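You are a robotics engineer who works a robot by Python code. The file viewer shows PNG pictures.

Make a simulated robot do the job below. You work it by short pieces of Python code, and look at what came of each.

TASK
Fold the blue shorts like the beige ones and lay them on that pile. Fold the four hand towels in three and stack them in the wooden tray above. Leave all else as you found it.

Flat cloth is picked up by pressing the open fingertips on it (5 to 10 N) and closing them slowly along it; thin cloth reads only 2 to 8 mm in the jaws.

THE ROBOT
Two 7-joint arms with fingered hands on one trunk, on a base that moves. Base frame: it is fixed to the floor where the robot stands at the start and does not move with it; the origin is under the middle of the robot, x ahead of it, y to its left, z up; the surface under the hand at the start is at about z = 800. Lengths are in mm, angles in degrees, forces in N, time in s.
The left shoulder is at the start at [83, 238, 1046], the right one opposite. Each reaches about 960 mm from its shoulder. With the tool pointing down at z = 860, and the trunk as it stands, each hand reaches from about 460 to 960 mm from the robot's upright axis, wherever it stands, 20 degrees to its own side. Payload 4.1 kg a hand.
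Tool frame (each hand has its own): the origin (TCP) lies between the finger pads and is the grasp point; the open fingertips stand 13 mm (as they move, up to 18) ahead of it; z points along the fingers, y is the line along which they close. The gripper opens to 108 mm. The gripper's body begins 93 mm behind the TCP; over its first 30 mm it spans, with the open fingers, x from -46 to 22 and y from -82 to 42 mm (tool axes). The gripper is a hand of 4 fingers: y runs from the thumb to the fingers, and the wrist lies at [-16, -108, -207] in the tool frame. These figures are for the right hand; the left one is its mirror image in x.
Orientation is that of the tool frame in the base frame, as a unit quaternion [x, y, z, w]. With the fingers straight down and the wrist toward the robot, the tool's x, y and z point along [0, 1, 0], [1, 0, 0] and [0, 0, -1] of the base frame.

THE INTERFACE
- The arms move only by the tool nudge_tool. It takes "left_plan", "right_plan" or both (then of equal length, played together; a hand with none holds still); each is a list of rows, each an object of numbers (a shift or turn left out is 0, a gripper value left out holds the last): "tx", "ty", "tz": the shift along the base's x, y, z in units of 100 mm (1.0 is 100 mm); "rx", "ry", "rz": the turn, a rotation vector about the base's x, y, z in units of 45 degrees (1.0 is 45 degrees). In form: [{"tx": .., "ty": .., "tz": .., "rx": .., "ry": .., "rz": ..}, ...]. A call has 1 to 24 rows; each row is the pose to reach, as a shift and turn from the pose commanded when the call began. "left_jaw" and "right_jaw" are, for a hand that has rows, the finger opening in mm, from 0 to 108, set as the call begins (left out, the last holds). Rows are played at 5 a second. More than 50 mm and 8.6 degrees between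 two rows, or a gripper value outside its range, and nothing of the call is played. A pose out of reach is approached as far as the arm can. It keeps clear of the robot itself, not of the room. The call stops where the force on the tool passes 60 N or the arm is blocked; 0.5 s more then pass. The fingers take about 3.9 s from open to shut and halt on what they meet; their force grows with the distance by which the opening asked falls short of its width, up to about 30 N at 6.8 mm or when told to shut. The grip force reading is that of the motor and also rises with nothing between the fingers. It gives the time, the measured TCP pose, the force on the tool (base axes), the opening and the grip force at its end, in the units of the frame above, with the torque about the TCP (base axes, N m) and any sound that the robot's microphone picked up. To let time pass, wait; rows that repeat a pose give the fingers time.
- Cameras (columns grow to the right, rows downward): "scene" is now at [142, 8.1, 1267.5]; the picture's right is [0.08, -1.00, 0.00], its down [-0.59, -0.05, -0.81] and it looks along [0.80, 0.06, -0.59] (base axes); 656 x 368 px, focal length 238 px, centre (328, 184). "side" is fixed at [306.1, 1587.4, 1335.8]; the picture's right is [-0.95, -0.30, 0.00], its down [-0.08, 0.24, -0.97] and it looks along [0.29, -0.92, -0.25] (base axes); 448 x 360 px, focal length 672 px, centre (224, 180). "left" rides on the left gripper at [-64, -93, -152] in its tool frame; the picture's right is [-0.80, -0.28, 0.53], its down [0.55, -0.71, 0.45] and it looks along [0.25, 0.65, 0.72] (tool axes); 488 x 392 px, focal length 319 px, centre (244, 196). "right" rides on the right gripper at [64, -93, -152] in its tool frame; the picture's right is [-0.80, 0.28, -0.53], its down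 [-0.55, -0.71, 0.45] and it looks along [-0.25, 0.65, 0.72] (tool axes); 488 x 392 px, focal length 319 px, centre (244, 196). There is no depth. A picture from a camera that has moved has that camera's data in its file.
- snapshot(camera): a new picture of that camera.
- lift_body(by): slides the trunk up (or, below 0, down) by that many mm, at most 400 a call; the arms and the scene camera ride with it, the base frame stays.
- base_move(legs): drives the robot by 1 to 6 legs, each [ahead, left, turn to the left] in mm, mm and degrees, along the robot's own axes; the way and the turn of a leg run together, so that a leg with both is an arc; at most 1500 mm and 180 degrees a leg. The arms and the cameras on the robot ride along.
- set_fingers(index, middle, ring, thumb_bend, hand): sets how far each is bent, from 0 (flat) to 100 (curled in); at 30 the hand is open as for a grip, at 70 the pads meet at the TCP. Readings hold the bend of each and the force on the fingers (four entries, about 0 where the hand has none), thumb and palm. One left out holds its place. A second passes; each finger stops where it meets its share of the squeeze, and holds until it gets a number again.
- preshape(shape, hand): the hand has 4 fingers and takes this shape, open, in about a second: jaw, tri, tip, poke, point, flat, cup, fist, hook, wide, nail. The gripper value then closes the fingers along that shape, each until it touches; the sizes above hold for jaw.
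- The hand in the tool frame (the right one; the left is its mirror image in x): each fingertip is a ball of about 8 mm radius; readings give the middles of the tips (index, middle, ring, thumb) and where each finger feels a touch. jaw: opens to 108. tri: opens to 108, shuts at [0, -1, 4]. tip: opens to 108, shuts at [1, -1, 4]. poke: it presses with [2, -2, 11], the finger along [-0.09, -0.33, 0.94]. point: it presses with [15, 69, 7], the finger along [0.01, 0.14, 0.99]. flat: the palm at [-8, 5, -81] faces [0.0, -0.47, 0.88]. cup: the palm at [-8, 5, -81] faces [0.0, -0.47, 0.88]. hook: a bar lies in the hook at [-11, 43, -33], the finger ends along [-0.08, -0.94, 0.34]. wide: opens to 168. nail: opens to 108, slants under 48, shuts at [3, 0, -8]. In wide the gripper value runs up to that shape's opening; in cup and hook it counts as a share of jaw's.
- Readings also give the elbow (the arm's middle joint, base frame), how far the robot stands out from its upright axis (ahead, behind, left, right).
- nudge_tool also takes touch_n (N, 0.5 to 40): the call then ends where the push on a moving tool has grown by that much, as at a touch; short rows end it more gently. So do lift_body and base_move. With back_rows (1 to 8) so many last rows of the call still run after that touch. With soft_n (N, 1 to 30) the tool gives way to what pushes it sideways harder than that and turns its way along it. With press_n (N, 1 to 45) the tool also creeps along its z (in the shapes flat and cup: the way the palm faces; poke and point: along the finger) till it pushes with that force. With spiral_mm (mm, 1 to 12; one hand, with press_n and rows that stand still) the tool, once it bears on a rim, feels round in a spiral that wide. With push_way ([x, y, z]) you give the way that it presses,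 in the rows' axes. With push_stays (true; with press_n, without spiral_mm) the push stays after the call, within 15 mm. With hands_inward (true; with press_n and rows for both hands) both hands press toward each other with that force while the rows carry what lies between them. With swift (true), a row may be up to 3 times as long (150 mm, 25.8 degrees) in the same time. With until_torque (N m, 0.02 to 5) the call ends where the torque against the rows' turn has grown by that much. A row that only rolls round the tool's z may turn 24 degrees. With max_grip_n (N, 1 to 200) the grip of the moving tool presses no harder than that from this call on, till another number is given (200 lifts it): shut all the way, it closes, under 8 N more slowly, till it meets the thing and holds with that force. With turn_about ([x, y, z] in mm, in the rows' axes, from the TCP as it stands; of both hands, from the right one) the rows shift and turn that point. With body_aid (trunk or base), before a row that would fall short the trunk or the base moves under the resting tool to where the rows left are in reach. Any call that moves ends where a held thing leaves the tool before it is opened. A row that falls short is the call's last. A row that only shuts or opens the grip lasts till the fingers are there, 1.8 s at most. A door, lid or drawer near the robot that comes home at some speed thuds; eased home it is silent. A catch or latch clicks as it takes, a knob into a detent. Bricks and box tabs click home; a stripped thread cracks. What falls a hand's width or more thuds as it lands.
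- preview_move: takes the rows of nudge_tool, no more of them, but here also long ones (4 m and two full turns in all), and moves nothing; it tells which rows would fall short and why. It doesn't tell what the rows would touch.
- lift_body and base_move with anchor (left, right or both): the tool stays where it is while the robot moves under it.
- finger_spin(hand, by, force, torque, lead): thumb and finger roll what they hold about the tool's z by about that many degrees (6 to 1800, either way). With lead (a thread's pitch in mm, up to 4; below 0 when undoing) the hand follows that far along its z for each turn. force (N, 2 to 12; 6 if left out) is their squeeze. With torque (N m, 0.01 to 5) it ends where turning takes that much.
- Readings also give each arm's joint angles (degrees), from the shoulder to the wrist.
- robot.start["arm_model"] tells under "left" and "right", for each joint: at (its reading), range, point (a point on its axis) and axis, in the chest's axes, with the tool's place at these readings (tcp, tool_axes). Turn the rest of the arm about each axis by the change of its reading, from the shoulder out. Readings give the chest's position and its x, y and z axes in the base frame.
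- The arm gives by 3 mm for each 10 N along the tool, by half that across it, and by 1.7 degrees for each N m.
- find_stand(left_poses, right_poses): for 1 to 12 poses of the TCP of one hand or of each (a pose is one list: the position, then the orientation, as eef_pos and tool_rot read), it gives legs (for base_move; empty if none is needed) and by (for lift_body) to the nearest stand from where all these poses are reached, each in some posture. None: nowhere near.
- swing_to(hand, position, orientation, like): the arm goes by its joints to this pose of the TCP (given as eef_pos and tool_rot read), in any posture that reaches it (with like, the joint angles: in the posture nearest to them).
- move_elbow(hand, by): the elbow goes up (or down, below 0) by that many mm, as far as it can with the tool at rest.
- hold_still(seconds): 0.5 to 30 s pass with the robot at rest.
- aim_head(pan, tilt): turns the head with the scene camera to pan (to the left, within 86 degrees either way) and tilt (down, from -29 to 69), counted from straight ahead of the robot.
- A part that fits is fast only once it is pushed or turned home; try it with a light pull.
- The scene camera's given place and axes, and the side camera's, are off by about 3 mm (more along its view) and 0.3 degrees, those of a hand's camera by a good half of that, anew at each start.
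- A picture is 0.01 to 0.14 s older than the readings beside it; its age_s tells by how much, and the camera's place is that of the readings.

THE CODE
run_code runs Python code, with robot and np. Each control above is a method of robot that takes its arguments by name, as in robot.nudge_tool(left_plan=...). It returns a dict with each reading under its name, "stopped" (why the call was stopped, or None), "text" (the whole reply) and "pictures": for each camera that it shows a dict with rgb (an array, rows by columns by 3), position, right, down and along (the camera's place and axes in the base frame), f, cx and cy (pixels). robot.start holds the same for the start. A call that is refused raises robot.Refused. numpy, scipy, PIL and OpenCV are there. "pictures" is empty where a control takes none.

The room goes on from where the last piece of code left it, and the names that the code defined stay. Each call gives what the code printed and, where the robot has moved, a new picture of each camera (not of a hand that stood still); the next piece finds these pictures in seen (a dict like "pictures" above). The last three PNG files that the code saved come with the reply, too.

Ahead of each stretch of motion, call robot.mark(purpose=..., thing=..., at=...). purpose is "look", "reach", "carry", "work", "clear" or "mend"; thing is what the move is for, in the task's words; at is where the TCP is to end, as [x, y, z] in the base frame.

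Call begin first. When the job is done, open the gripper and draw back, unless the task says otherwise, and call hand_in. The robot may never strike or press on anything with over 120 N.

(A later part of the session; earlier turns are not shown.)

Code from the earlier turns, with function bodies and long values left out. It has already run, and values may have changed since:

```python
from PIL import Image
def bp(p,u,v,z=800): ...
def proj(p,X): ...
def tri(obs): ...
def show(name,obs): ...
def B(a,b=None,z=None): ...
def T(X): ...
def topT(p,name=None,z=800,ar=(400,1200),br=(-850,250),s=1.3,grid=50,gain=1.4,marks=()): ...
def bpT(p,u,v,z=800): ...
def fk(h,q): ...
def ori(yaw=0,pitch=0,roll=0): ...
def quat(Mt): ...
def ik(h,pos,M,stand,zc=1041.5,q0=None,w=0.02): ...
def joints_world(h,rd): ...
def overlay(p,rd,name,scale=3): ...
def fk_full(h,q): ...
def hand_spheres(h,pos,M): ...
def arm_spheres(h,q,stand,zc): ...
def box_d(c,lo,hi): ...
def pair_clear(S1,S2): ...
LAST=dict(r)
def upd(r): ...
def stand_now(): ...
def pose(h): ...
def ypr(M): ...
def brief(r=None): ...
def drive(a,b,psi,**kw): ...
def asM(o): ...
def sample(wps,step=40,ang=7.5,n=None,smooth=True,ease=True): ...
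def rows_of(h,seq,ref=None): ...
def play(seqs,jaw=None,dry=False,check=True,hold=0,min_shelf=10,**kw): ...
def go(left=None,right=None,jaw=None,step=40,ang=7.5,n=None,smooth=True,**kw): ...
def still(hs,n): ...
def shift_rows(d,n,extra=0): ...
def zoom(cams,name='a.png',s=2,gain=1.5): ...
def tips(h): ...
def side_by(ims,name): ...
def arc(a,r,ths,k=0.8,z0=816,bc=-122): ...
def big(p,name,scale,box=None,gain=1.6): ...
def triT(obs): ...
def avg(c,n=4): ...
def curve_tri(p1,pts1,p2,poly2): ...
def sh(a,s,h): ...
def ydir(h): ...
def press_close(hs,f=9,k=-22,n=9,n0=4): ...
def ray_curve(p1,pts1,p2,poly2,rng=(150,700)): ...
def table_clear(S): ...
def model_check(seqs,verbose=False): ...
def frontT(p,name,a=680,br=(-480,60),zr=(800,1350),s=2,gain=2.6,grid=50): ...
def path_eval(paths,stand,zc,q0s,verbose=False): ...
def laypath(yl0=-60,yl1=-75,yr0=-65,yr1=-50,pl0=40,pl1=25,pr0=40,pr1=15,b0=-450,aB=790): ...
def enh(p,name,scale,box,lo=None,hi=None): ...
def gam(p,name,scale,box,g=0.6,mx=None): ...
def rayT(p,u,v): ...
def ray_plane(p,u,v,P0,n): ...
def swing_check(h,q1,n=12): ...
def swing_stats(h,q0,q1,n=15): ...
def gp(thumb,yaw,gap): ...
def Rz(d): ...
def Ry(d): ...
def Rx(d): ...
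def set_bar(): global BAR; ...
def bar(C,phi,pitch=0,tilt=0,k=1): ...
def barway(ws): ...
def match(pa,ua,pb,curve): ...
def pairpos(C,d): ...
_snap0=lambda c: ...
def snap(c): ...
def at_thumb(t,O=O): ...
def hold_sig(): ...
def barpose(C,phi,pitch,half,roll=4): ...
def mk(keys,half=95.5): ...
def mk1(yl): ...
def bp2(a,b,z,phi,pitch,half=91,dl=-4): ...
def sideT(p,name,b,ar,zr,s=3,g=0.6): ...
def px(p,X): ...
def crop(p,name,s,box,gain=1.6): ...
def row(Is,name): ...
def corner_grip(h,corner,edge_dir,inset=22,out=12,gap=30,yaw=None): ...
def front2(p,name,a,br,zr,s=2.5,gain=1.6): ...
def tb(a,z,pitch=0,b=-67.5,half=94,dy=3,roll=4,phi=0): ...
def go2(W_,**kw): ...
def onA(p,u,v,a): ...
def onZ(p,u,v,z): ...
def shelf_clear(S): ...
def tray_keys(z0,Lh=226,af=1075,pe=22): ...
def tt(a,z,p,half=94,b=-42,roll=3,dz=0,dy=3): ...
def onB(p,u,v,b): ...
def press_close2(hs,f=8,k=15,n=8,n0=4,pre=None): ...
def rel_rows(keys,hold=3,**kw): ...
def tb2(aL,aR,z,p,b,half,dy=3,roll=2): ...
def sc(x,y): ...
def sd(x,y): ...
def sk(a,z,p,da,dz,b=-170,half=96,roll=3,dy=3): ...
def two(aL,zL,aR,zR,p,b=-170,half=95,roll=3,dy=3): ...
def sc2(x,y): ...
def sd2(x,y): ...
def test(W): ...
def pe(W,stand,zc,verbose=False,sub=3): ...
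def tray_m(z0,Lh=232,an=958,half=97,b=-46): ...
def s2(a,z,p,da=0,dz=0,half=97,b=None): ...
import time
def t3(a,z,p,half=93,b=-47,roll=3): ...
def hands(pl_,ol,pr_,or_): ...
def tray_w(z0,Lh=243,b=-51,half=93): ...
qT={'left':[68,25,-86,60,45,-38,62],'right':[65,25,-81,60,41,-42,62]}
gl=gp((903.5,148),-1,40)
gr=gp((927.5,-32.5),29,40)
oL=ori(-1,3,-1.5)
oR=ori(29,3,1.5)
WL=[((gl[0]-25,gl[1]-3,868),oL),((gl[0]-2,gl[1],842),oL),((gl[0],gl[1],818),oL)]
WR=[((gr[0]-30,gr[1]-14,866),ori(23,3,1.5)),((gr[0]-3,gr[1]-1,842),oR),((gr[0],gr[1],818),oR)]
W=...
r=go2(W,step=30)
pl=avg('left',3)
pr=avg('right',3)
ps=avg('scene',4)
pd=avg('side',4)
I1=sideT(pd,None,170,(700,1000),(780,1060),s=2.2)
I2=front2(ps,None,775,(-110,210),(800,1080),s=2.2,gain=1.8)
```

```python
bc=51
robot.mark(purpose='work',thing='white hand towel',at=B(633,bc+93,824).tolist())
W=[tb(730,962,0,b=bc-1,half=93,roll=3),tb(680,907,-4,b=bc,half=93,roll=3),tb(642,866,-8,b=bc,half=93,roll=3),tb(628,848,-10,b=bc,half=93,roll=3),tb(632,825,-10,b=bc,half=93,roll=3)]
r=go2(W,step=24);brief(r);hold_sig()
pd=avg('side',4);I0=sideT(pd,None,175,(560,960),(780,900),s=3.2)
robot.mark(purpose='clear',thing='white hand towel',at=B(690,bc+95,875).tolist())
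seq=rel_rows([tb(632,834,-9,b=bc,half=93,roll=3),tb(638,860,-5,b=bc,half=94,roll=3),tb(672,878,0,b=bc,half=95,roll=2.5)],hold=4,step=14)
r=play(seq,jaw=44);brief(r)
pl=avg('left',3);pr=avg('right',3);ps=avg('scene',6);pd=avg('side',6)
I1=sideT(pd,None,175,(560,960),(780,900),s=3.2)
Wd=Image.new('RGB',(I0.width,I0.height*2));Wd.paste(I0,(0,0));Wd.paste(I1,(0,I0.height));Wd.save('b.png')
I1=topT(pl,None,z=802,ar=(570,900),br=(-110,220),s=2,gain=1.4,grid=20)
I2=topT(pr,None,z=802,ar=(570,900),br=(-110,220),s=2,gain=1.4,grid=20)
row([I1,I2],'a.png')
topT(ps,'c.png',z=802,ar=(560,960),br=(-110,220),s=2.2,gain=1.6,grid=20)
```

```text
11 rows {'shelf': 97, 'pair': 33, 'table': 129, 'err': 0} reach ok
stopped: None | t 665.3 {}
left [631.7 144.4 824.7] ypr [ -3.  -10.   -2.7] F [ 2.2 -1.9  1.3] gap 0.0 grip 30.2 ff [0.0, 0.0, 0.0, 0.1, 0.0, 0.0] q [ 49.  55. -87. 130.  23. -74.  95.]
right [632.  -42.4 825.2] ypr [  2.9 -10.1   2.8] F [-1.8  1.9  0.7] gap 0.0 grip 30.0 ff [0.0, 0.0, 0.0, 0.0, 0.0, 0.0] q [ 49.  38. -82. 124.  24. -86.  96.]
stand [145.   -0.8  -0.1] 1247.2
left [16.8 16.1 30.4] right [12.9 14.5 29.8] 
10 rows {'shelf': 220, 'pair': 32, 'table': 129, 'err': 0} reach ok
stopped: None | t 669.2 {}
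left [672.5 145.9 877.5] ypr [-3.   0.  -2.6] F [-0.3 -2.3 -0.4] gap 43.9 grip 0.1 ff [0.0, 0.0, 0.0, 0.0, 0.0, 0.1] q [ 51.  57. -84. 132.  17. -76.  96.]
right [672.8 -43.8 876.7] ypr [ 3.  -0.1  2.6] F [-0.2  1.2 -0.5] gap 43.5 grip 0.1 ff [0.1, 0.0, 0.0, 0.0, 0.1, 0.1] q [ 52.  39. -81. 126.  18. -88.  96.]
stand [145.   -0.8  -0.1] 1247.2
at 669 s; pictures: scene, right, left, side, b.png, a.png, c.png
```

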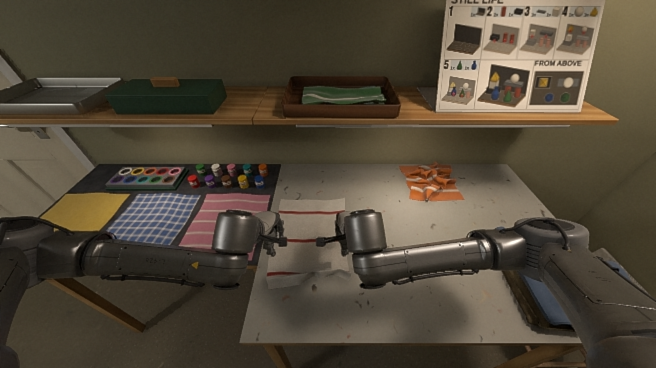

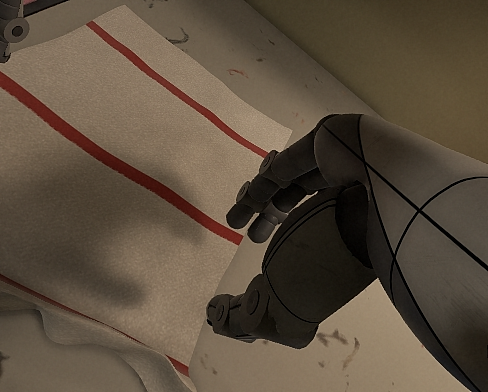

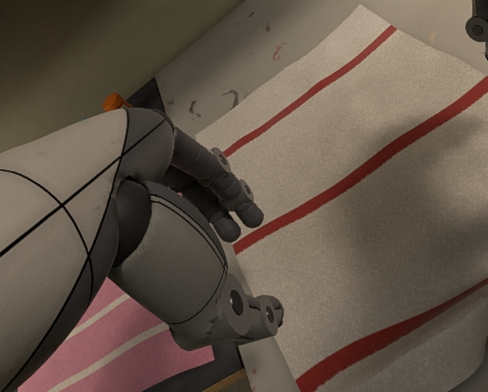

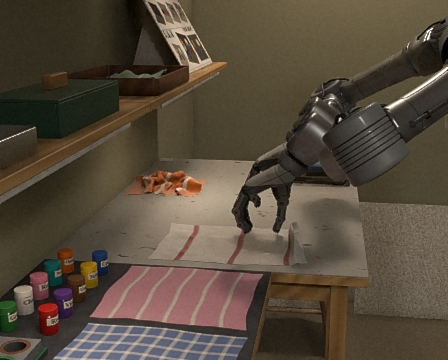

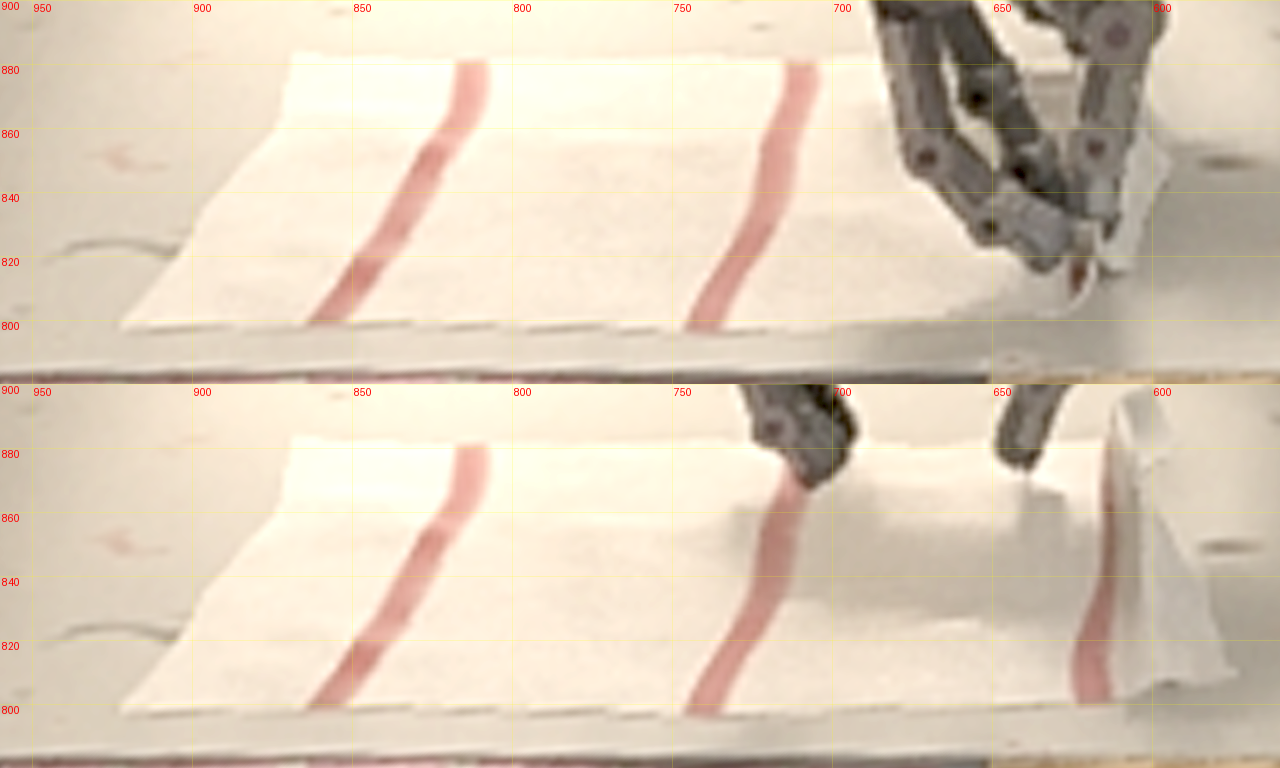

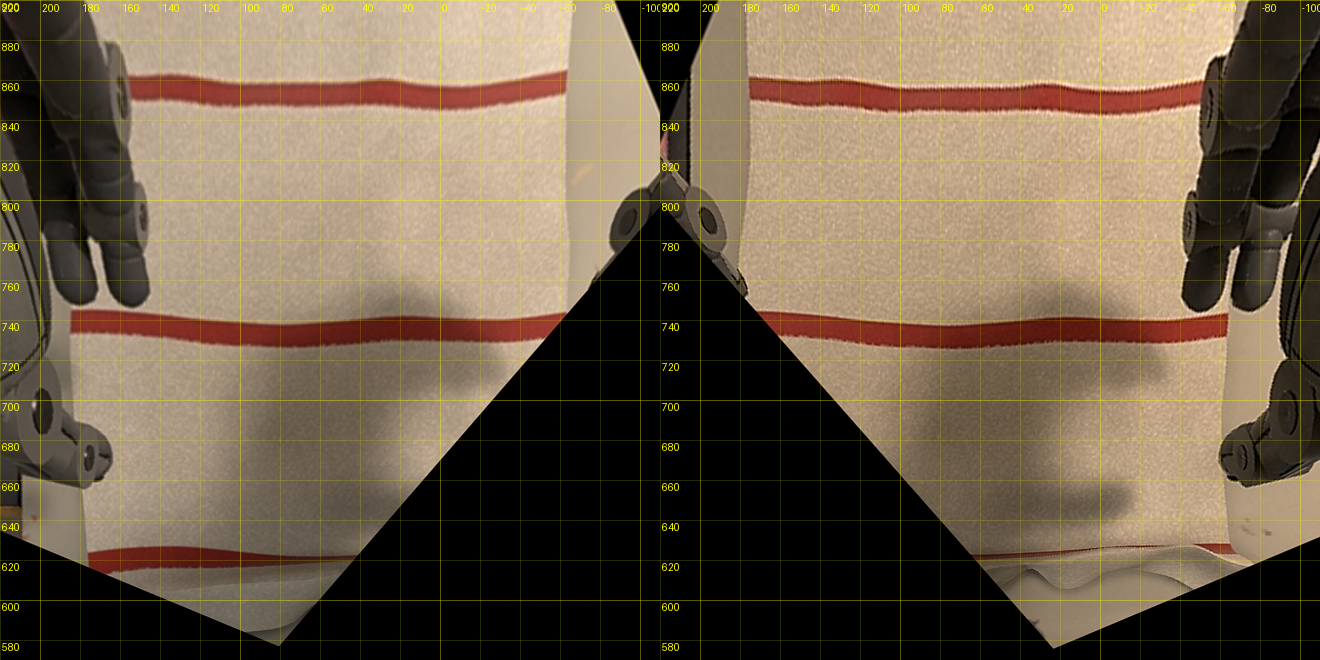

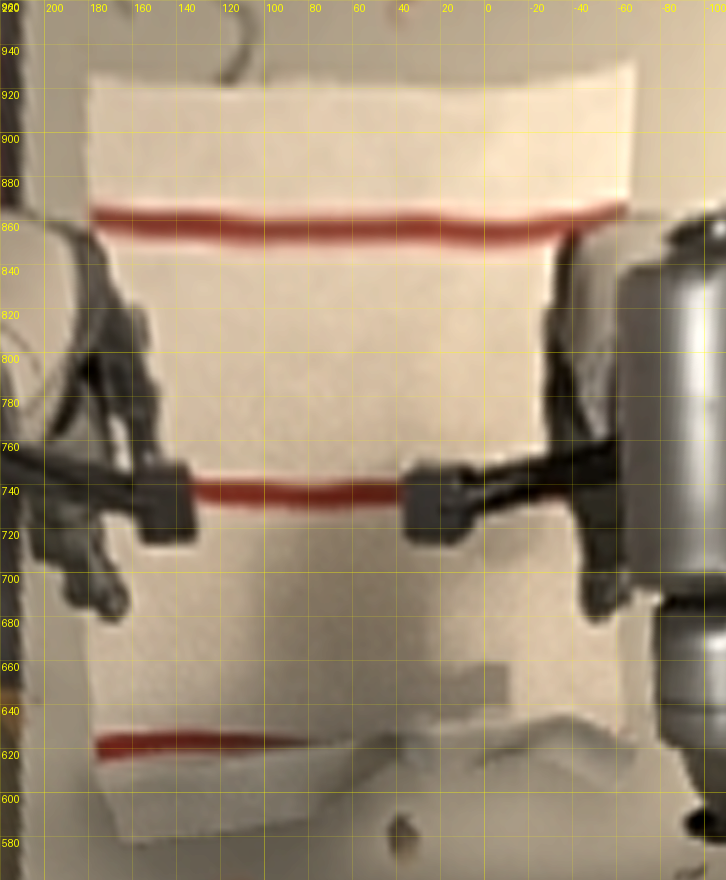

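```python
gl=np.array([678,154.]);gr=np.array([679,-34.5]);oL=ori(-1,3,-1.5);oR=ori(1,3,1.5)
robot.mark(purpose='reach',thing='white hand towel',at=B(gl[0],gl[1],817).tolist())
WL=[((gl[0],gl[1],845),oL),((gl[0],gl[1],817),oL)]
WR=[((gr[0],gr[1],845),oR),((gr[0],gr[1],817),oR)]
r=go(left=WL,right=WR,n=5,jaw=50);brief(r)
robot.mark(purpose='work',thing='white hand towel',at=B(gl[0]+23,gl[1],814).tolist())
r=press_close2(['left','right'],f=8,k=23,n=10,n0=4,pre={'left':(0,0,-1.5),'right':(0,0,-1.5)})
print(LAST['left_fingertips'],LAST['right_fingertips'])
pl=avg('left',3);pr=avg('right',3)
row([crop(pl,None,3,(150,130,370,380),1.6),crop(pr,None,3,(118,130,338,380),1.6)],'b.png')
```

```text
5 rows {'shelf': 234, 'pair': 22, 'table': 112, 'err': 0} reach ok
stopped: None | t 670.8 {}
left [678.  153.6 816.7] ypr [-1.   2.9 -1.6] F [ 1.6 -0.7 -0.5] gap 48.9 grip 0.0 ff [0.0, 0.0, 0.1, 0.0, 0.0, 0.0] q [ 46.  53. -87. 124.   6. -73.  99.]
right [678.7 -34.3 816.8] ypr [1.1 2.9 1.2] F [-0.   2.4  1.3] gap 48.9 grip 0.0 ff [0.0, 0.0, 0.0, 0.0, 0.0, 0.1] q [ 49.  35. -86. 117.   9. -85.  99.]
stand [145.   -0.8  -0.1] 1247.3
stopped: None | t 671.9 {}
left [678.  153.8 814.1] ypr [-1.1  2.5 -1.5] F [ 1.4 -0.6  9. ] gap 49.6 grip 0.1 ff [0.1, 0.1, 0.0, 0.0, 0.0, 0.1] q [ 46.  53. -87. 123.   7. -72.  99.]
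right [678.  -34.2 814.7] ypr [1.3 2.6 1.3] F [-0.   2.4  8.8] gap 49.4 grip 0.0 ff [0.1, 0.0, 0.0, 0.1, 0.0, 0.0] q [ 49.  35. -86. 117.   9. -84.  99.]
stand [145.   -0.8  -0.1] 1247.5
[array([[710., 144., 811.],
       [711., 163., 812.],
       [711., 181., 814.],
       [645., 157., 810.]]), array([[710., -25., 812.],
       [711., -44., 812.],
       [712., -61., 815.],
       [645., -38., 810.]])]
stopped: None | t 674.6 {}
left [700.7 153.4 814.2] ypr [-1.   2.8 -1.5] F [-0.8  0.1  8.8] gap 0.0 grip 29.7 ff [0.1, 0.0, 0.0, 0.0, 0.1, 0.0] q [ 47.  52. -86. 120.   9. -70.  98.]
right [701.  -33.6 815.1] ypr [1.1 2.7 1.4] F [-2.4  2.9  8.4] gap 0.0 grip 30.2 ff [0.0, 0.0, 0.0, 0.0, 0.1, 0.0] q [ 50.  34. -85. 113.  11. -82.  97.]
stand [145.   -0.8  -0.1] 1247.4
left [18.9 17.7 31.8] right [16.  19.1 32.4] 
[[-8.8, 2.8, 3.8], [9.4, 0.8, 4.8], [28.1, -0.3, -0.7], [-0.2, -14.0, 4.2]] [[9.3, -2.3, 3.1], [-10.0, 1.0, 4.3], [-27.6, 0.9, -0.6], [0.0, -15.3, 4.4]]
at 675 s; pictures: scene, right, left, side, b.png
```

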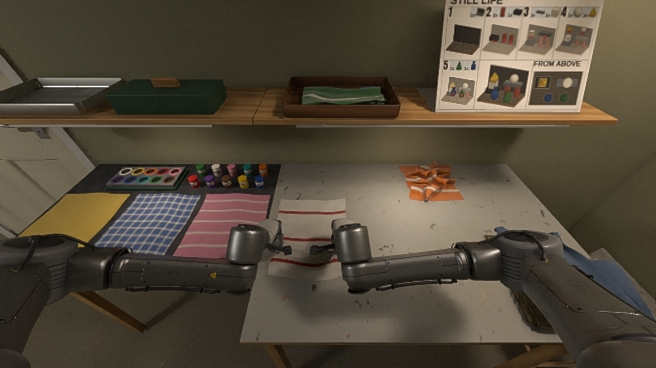

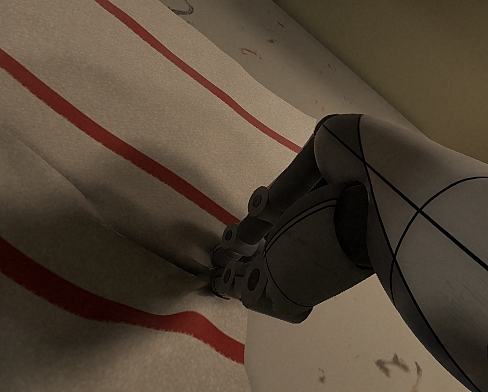

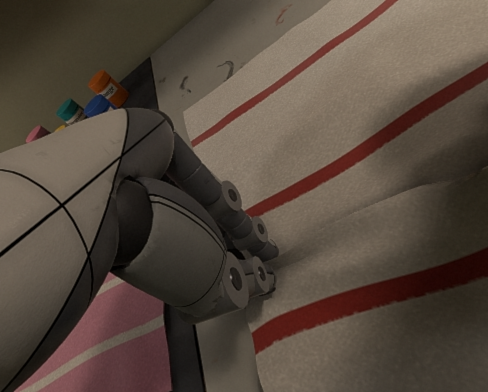

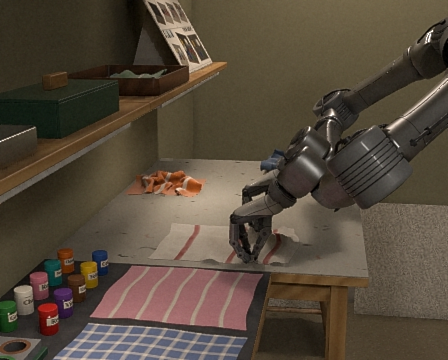

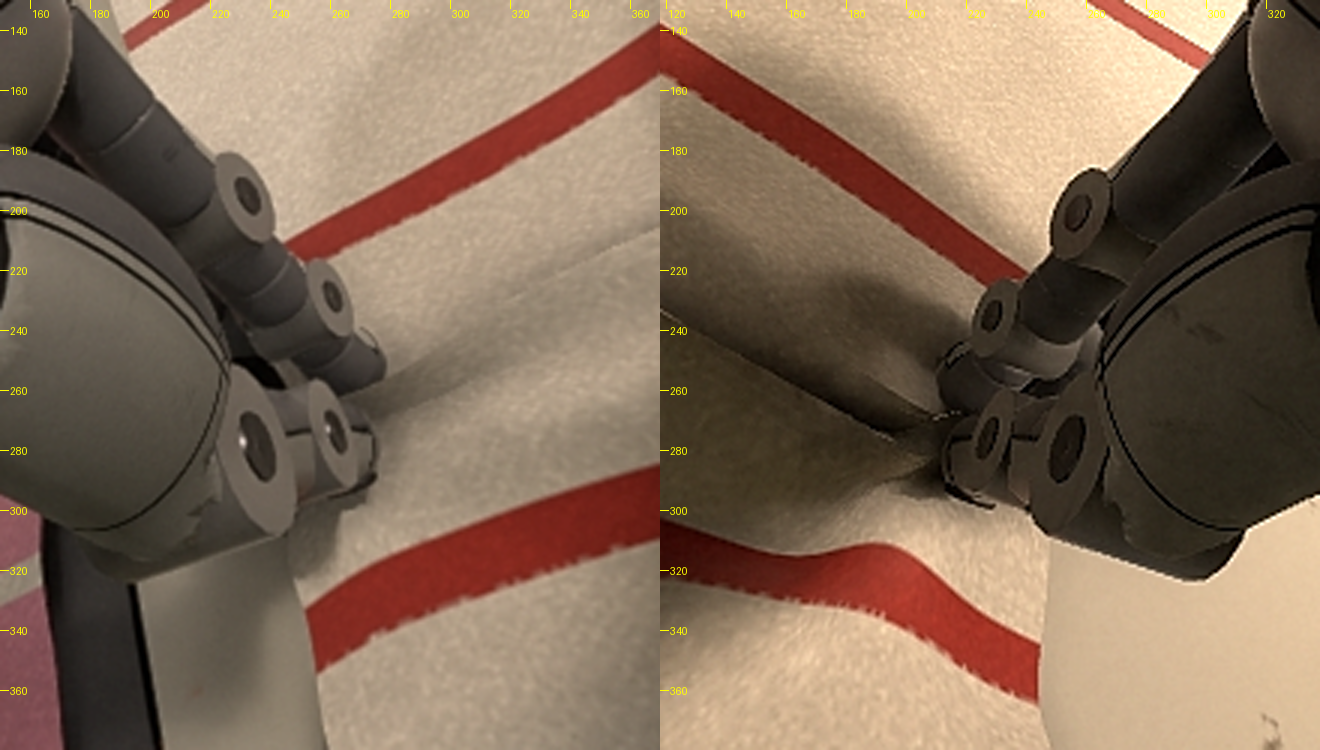

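```python
robot.mark(purpose='carry',thing='white hand towel',at=B(805,42,1170).tolist())
hf=93
W=[tb(703,840,3,b=60,half=hf,dy=2,roll=2),tb(725,910,4,b=57,half=hf,roll=2.5),tb(768,1010,8,b=40,half=hf,roll=3),tb(795,1095,14,b=0,half=hf,roll=3),tb(805,1170,21,b=-45,half=hf,roll=3)]
r=go2(W,step=34);brief(r);hold_sig()
time.sleep(1.2)
ps=avg('scene',6);pd=avg('side',6)
I1=sideT(pd,None,75,(700,910),(890,1220),s=2.6)
I2=front2(ps,None,804,(-200,110),(890,1220),s=2.6,gain=2.0)
row([I1,I2],'a.png')
pl=avg('left',3);pr=avg('right',3)
row([Image.fromarray(np.clip(pl['rgb']*1.9,0,255).astype(np.uint8)).resize((683,549)),Image.fromarray(np.clip(pr['rgb']*1.9,0,255).astype(np.uint8)).resize((683,549))],'c.png')
```

```text
12 rows {'shelf': 58, 'pair': 28, 'table': 166, 'err': 0} reach ok
stopped: None | t 678.7 {}
left [ 805.3   47.7 1166.1] ypr [-3.  21.2 -3.2] F [ 1.6 -2.4 -0.8] gap 0.0 grip 30.4 ff [0.0, 0.1, 0.0, 0.1, 0.0, 0.0] q [ 80.  49. -71. 126.  32. -87.  94.]
right [ 806.5 -138.1 1166.5] ypr [ 2.8 21.4  3. ] F [-0.2  0.3  0.9] gap 0.0 grip 29.8 ff [0.1, 0.0, 0.0, 0.0, 0.0, 0.1] q [ 70.  59. -61. 129.  32. -83.  84.]
stand [145.   -0.8  -0.1] 1246.8
left [16.5 17.4 32. ] right [14.4 15.8 30.2]
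at 680 s; pictures: scene, right, left, side, a.png, c.png
```

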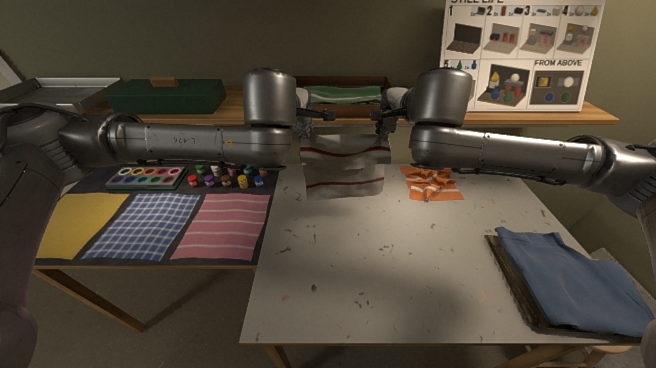

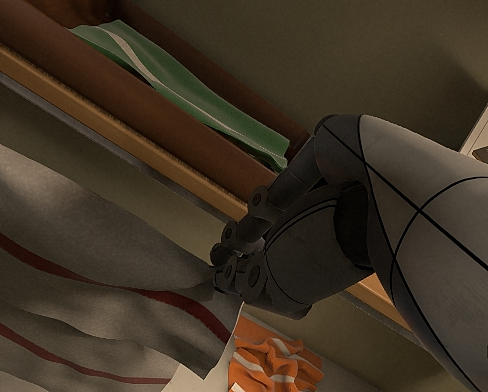

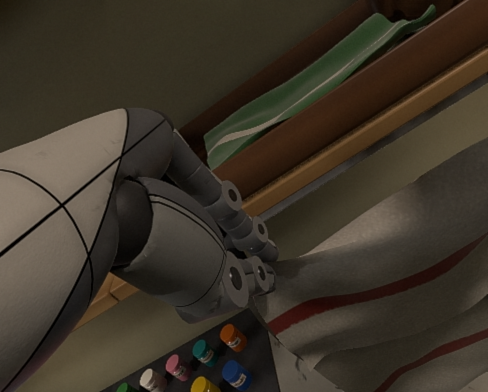

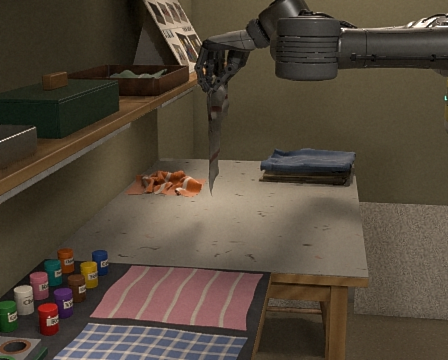

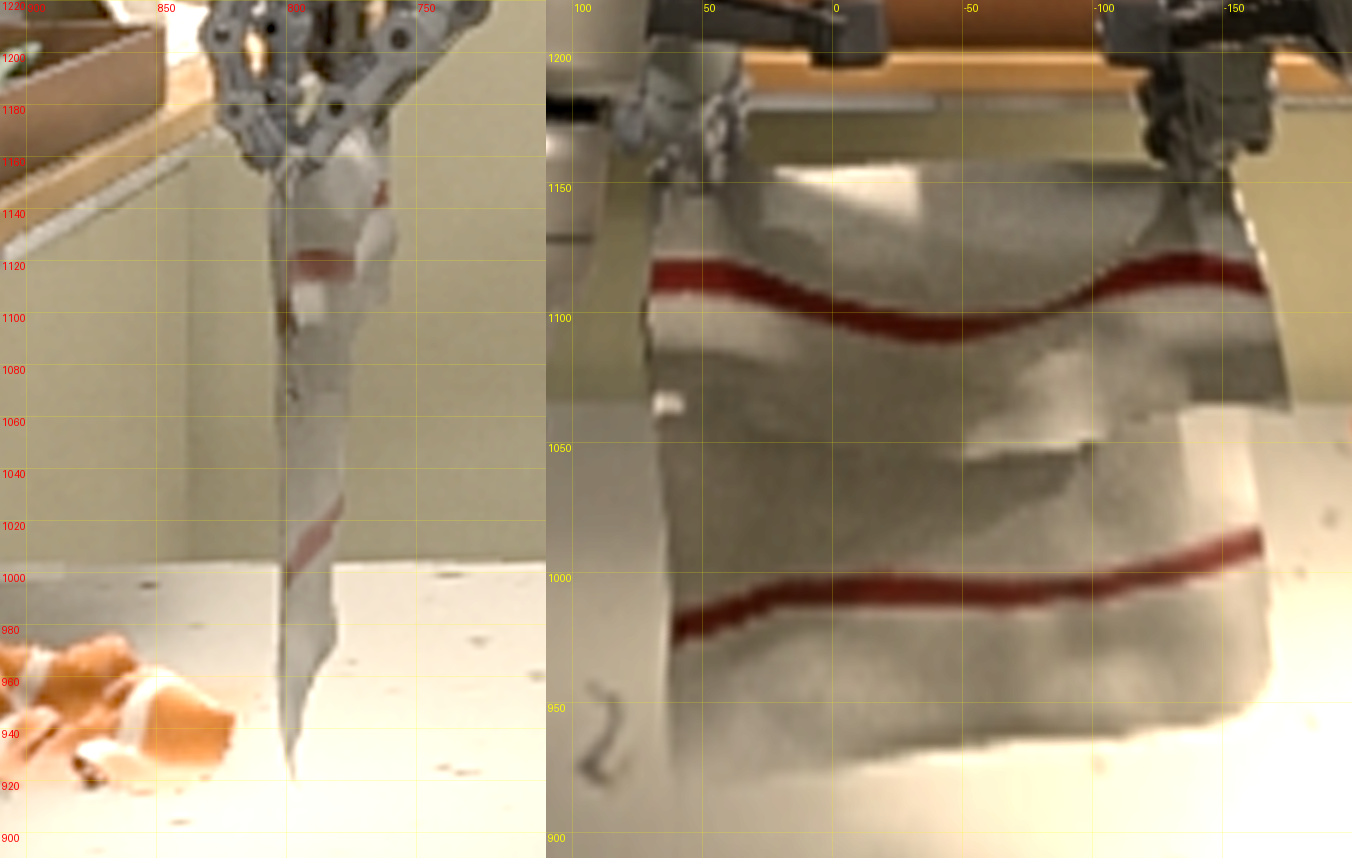

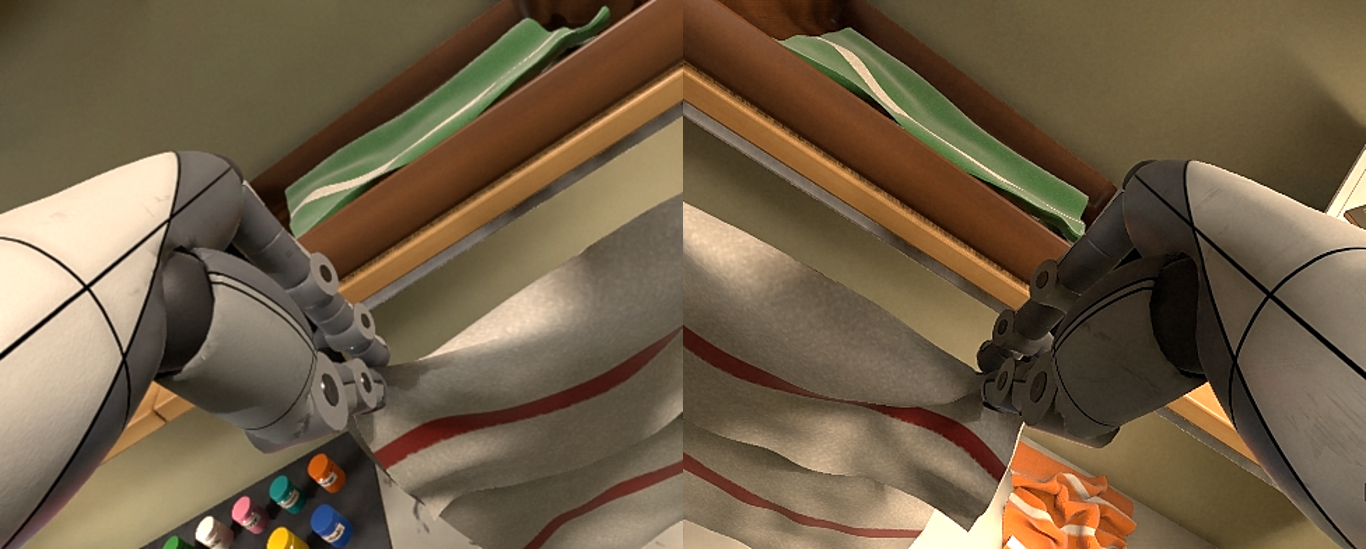

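```python
ps=avg('scene',6);pd=avg('side',6)
I1=sideT(pd,None,70,(700,910),(890,1220),s=2.6)
I2=front2(ps,None,808,(-200,110),(890,1220),s=2.6,gain=2.0)
row([I1,I2],'a.png')
# height of the stack
pl=avg('left',4);pr=avg('right',4)
sideT(pd,'b.png',-50,(900,1140),(1140,1230),s=5)
```

```text
at 680 s; pictures: a.png, b.png
```

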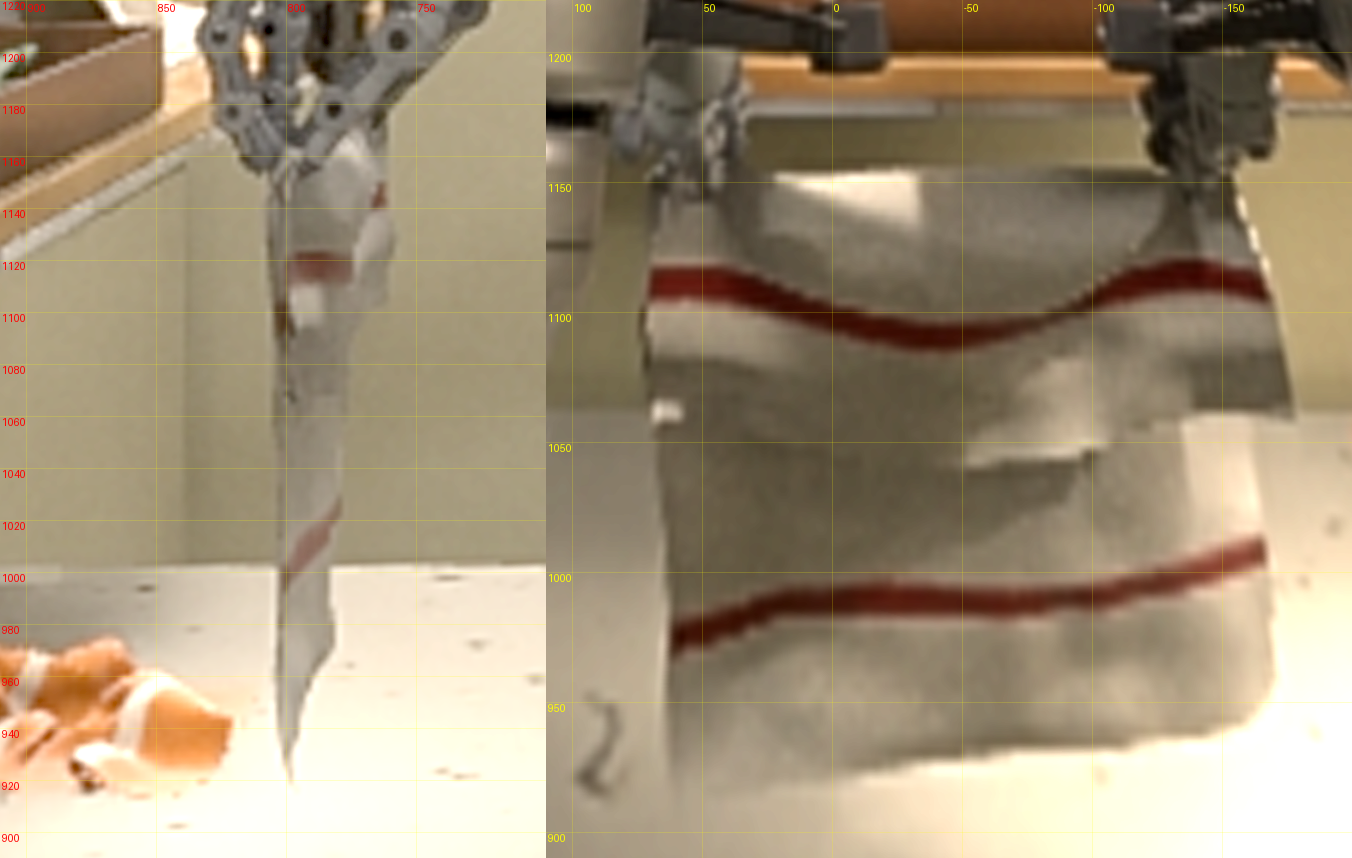

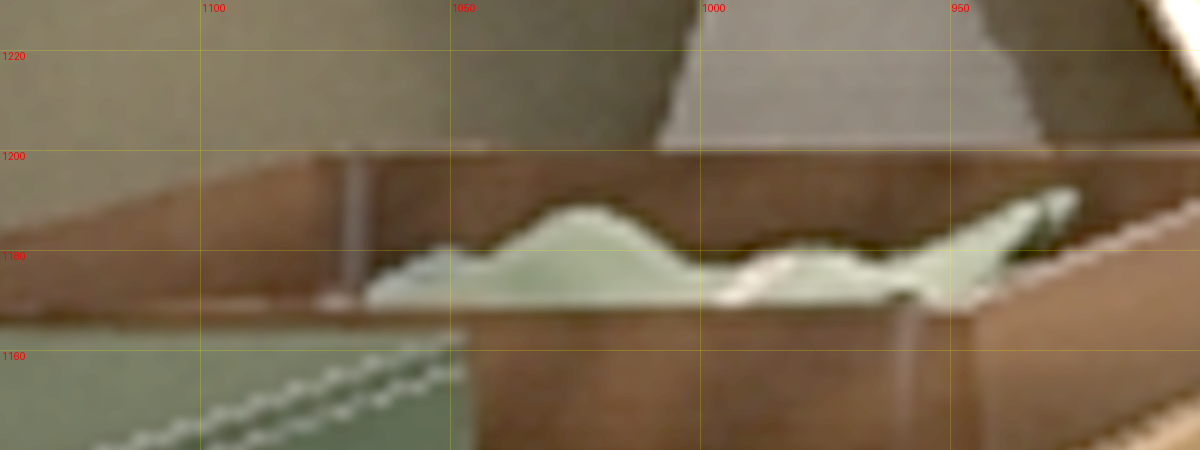

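```python
def t4(a,z,p,half=93,b=-48,roll=3,da=0,dz=0): return sk(a,z,p,da,dz,b=b,half=half,roll=roll)
robot.mark(purpose='carry',thing='white hand towel',at=B(925,45,1444).tolist())
r=go2([t4(812,1240,27),t4(824,1340,35),t4(850,1436,44,da=-4),t4(882,1446,47,da=-6),t4(925,1444,48,da=-8)],step=30);brief(r);hold_sig()
time.sleep(1.0)
ps=avg('scene',6);pd=avg('side',6)
I1=sideT(pd,None,72,(830,1130),(1140,1340),s=2.6)
I2=front2(ps,None,934,(-210,120),(1140,1480),s=2,gain=2.2)
row([I1,I2],'a.png')
```

```text
12 rows {'shelf': 19, 'pair': 30, 'table': 405, 'err': 0} reach ok
stopped: None | t 683.3 {}
left [ 928.6   44.7 1444.9] ypr [-4.1 47.9 -2.9] F [ 0.3 -0.9  2.5] gap 0.0 grip 29.9 ff [0.0, 0.0, 0.0, 0.1, 0.0, 0.0] q [ 98.  47. -66.  99.  26. -72.  81.]
right [ 920.6 -140.9 1444. ] ypr [ 1.7 47.9  3. ] F [0.3 0.4 0.7] gap 0.0 grip 30.2 ff [0.1, 0.0, 0.1, 0.0, 0.0, 0.1] q [ 89.  55. -56. 104.  26. -72.  74.]
stand [145.   -0.8  -0.1] 1247.1
left [16.5 17.4 32. ] right [12.9 17.  32. ]
at 686 s; pictures: scene, right, left, side, a.png
```

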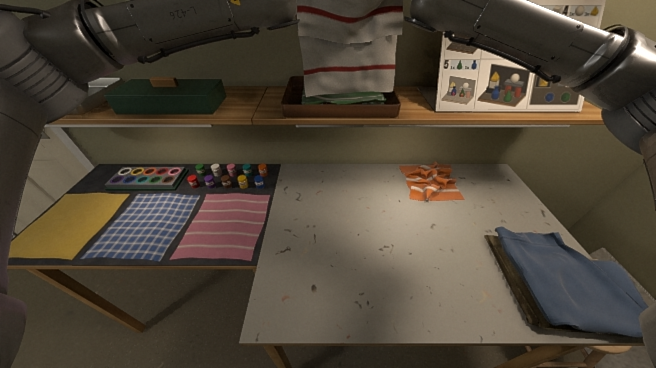

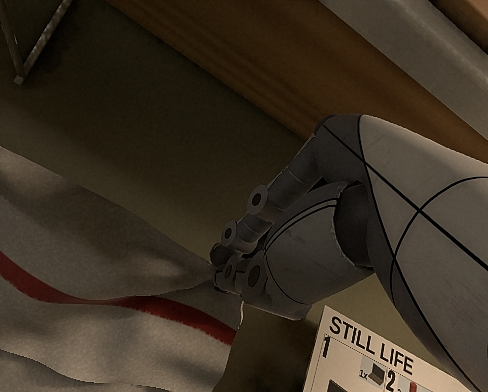

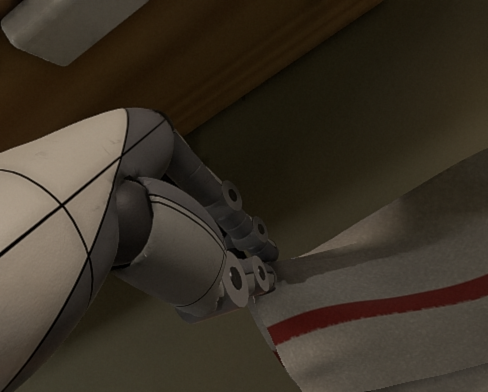

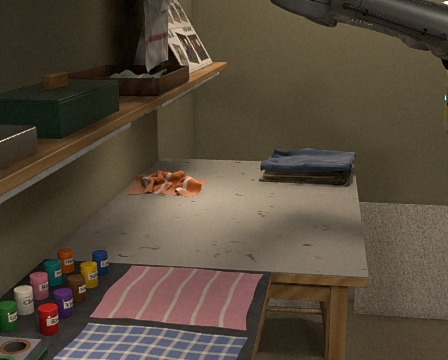

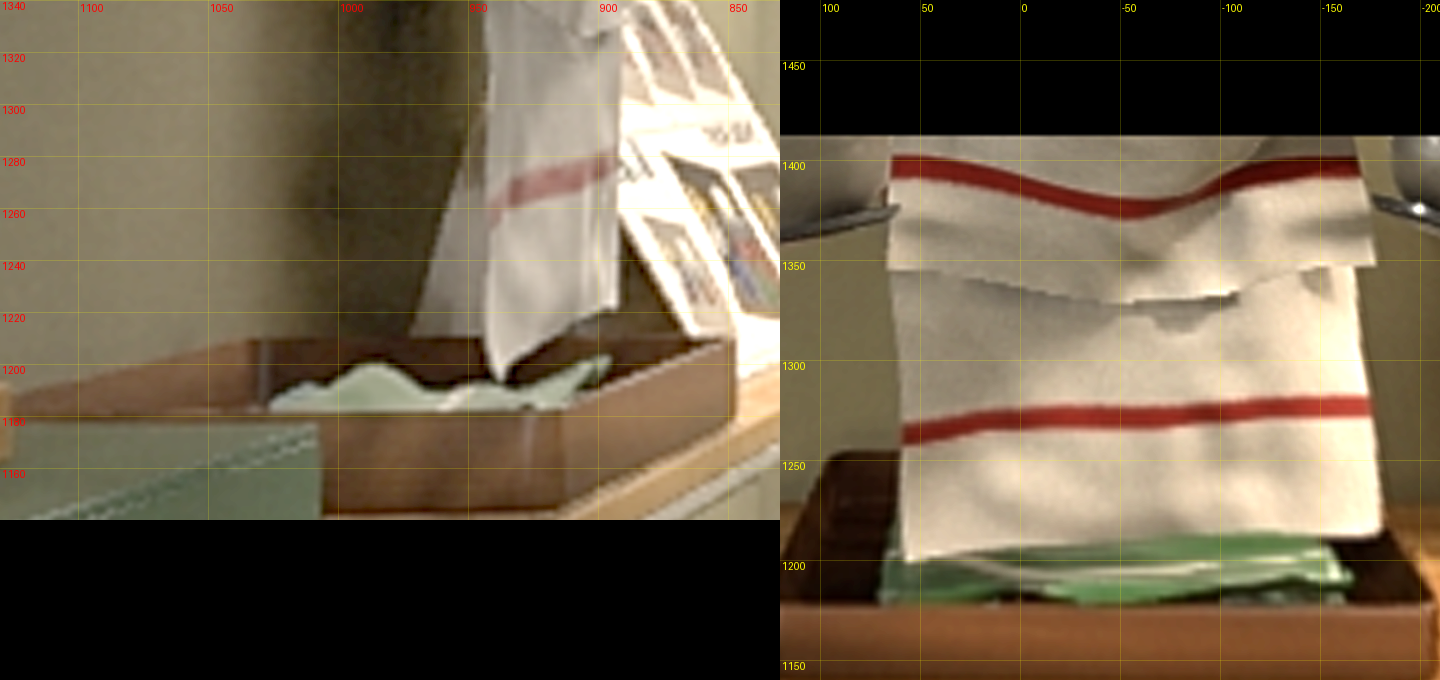

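```python
bt=-44
robot.mark(purpose='work',thing='white hand towel',at=B(1073,49,1296).tolist())
W=[t4(934,1428,48,b=-45,da=-5,dz=-7),t4(942,1418,48,b=bt,da=-4,dz=-7),t4(964,1403,47,b=bt,da=-3,dz=-7),t4(998,1371,45,b=bt,da=-2,dz=-7),t4(1042,1327,42,b=bt,dz=-7),t4(1073,1295,39,b=bt,dz=-7)]
r=go2(W,step=20);brief(r);hold_sig()
ps=avg('scene',6);pd=avg('side',6)
I1=sideT(pd,None,72,(880,1140),(1150,1330),s=2.8)
I2=topT(ps,None,z=1178,ar=(880,1140),br=(-210,120),s=2,gain=2.2,grid=20)
row([I1,I2],'a.png')
crop(ps,'b.png',9,(275,30,410,125),2.2)
```

```text
11 rows {'shelf': 41, 'pair': 30, 'table': 413, 'err': 0} reach ok
stopped: None | t 688.3 {}
left [1073.4   49.3 1297.5] ypr [-3.1 39.1 -2.9] F [ 1.  -1.9  1.7] gap 0.0 grip 30.0 ff [0.0, 0.1, 0.0, 0.0, 0.1, 0.0] q [ 91.  35. -73.  68.  26. -51.  77.]
right [1073.  -136.9 1290.8] ypr [ 3.1 39.   3.2] F [1.  1.8 1.1] gap 0.0 grip 30.2 ff [0.0, 0.0, 0.1, 0.1, 0.0, 0.0] q [ 83.  40. -62.  73.  25. -50.  68.]
stand [145.   -0.8  -0.1] 1246.7
left [16.5 17.4 32. ] right [12.9 17.  32. ]
at 688 s; pictures: scene, right, left, side, a.png, b.png
```

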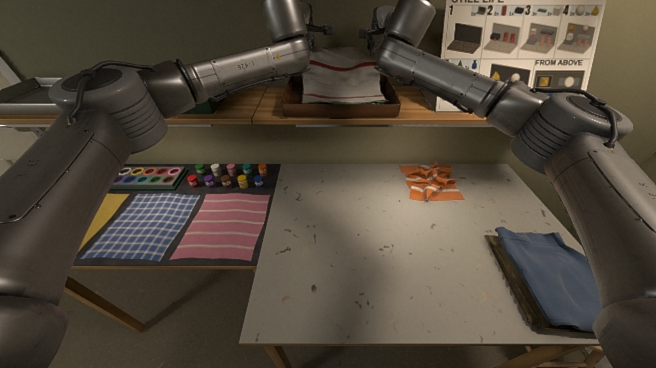

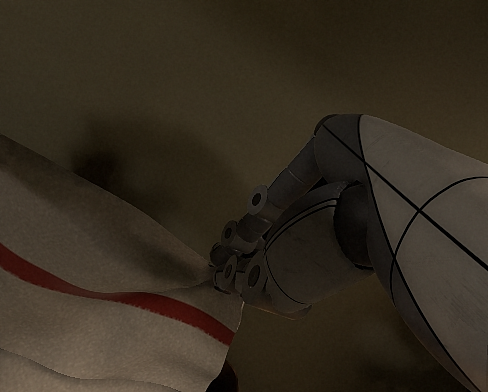

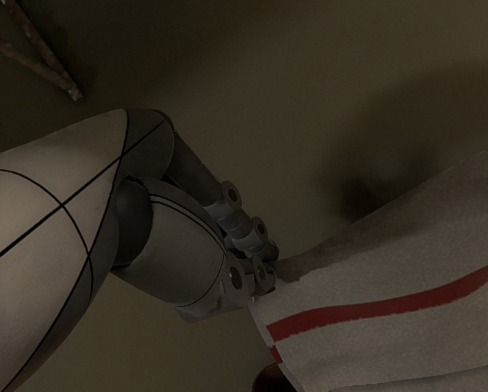

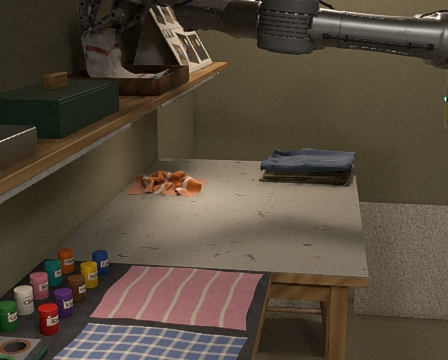

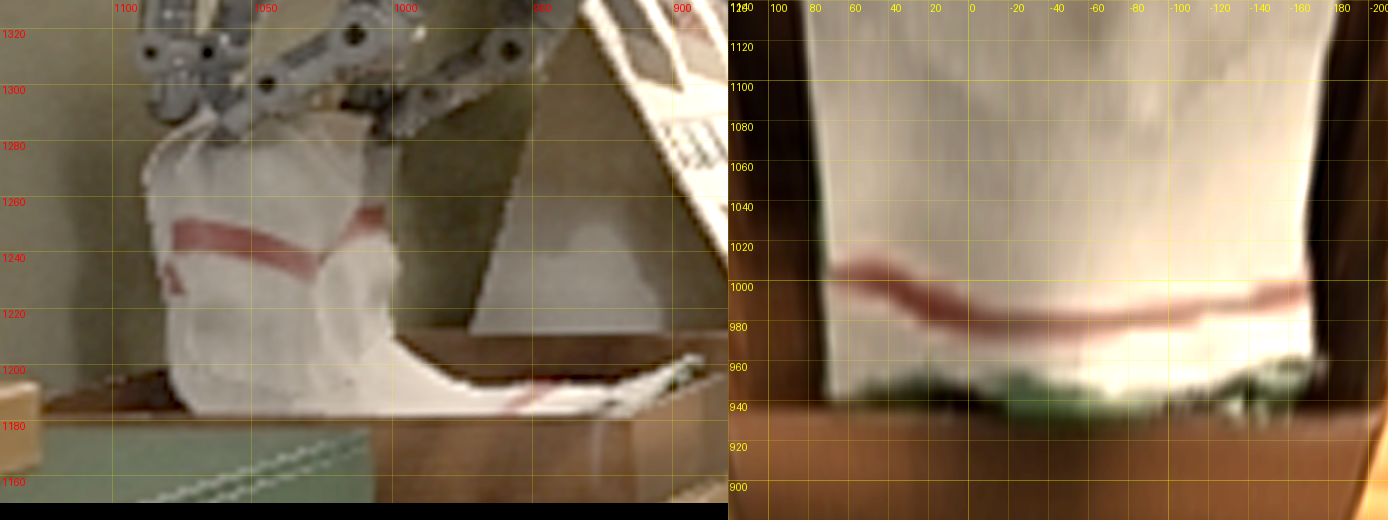

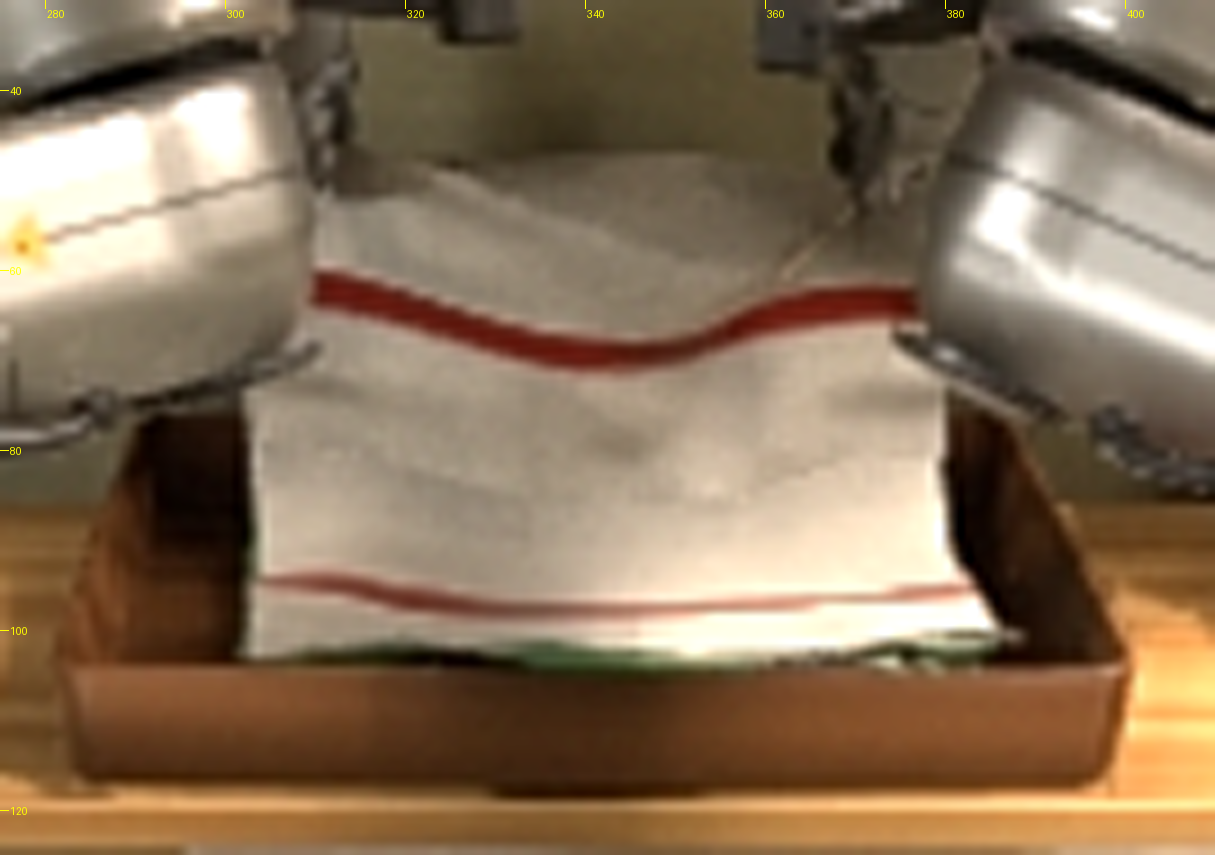

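```python
robot.mark(purpose='work',thing='white hand towel',at=B(954,47,1207).tolist())
r=go2([t4(1055,1281,36,b=-45,dz=-5),t4(1012,1248,30,b=-45,dz=-2),t4(972,1218,23,b=-46,half=93.5),t4(954,1207,20,b=-46,half=93.5,roll=2,dz=2)],step=18,min_shelf=5);brief(r);hold_sig()
pl=avg('left',3);pr=avg('right',3)
I1=topT(pl,None,z=1184,ar=(900,1140),br=(-210,120),s=2,gain=2.0,grid=20)
I2=topT(pr,None,z=1184,ar=(900,1140),br=(-210,120),s=2,gain=2.0,grid=20)
row([I1,I2],'a.png')
row([Image.fromarray(np.clip(pl['rgb']*2.0,0,255).astype(np.uint8)).resize((683,549)),Image.fromarray(np.clip(pr['rgb']*2.0,0,255).astype(np.uint8)).resize((683,549))],'c.png')
```

```text
9 rows {'shelf': 30, 'pair': 32, 'table': 407, 'err': 0} reach ok
stopped: None | t 690.7 {}
left [ 953.9   47.1 1206.1] ypr [-2.8 20.1 -2.2] F [ 1.  -1.3  1.7] gap 0.0 grip 29.7 ff [0.1, 0.0, 0.0, 0.0, 0.0, 0.0] q [ 88.  43. -72.  94.  41. -70.  78.]
right [ 953.8 -140.4 1208.3] ypr [ 3.2 20.3  1.8] F [1.4 0.3 0.7] gap 0.0 grip 29.9 ff [0.0, 0.0, 0.1, 0.0, 0.0, 0.0] q [ 80.  50. -64.  98.  41. -68.  69.]
stand [145.   -0.8  -0.1] 1247.3
left [14.7 17.8 31.7] right [13.1 15.8 31.2]
at 691 s; pictures: scene, right, left, side, a.png, c.png
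```

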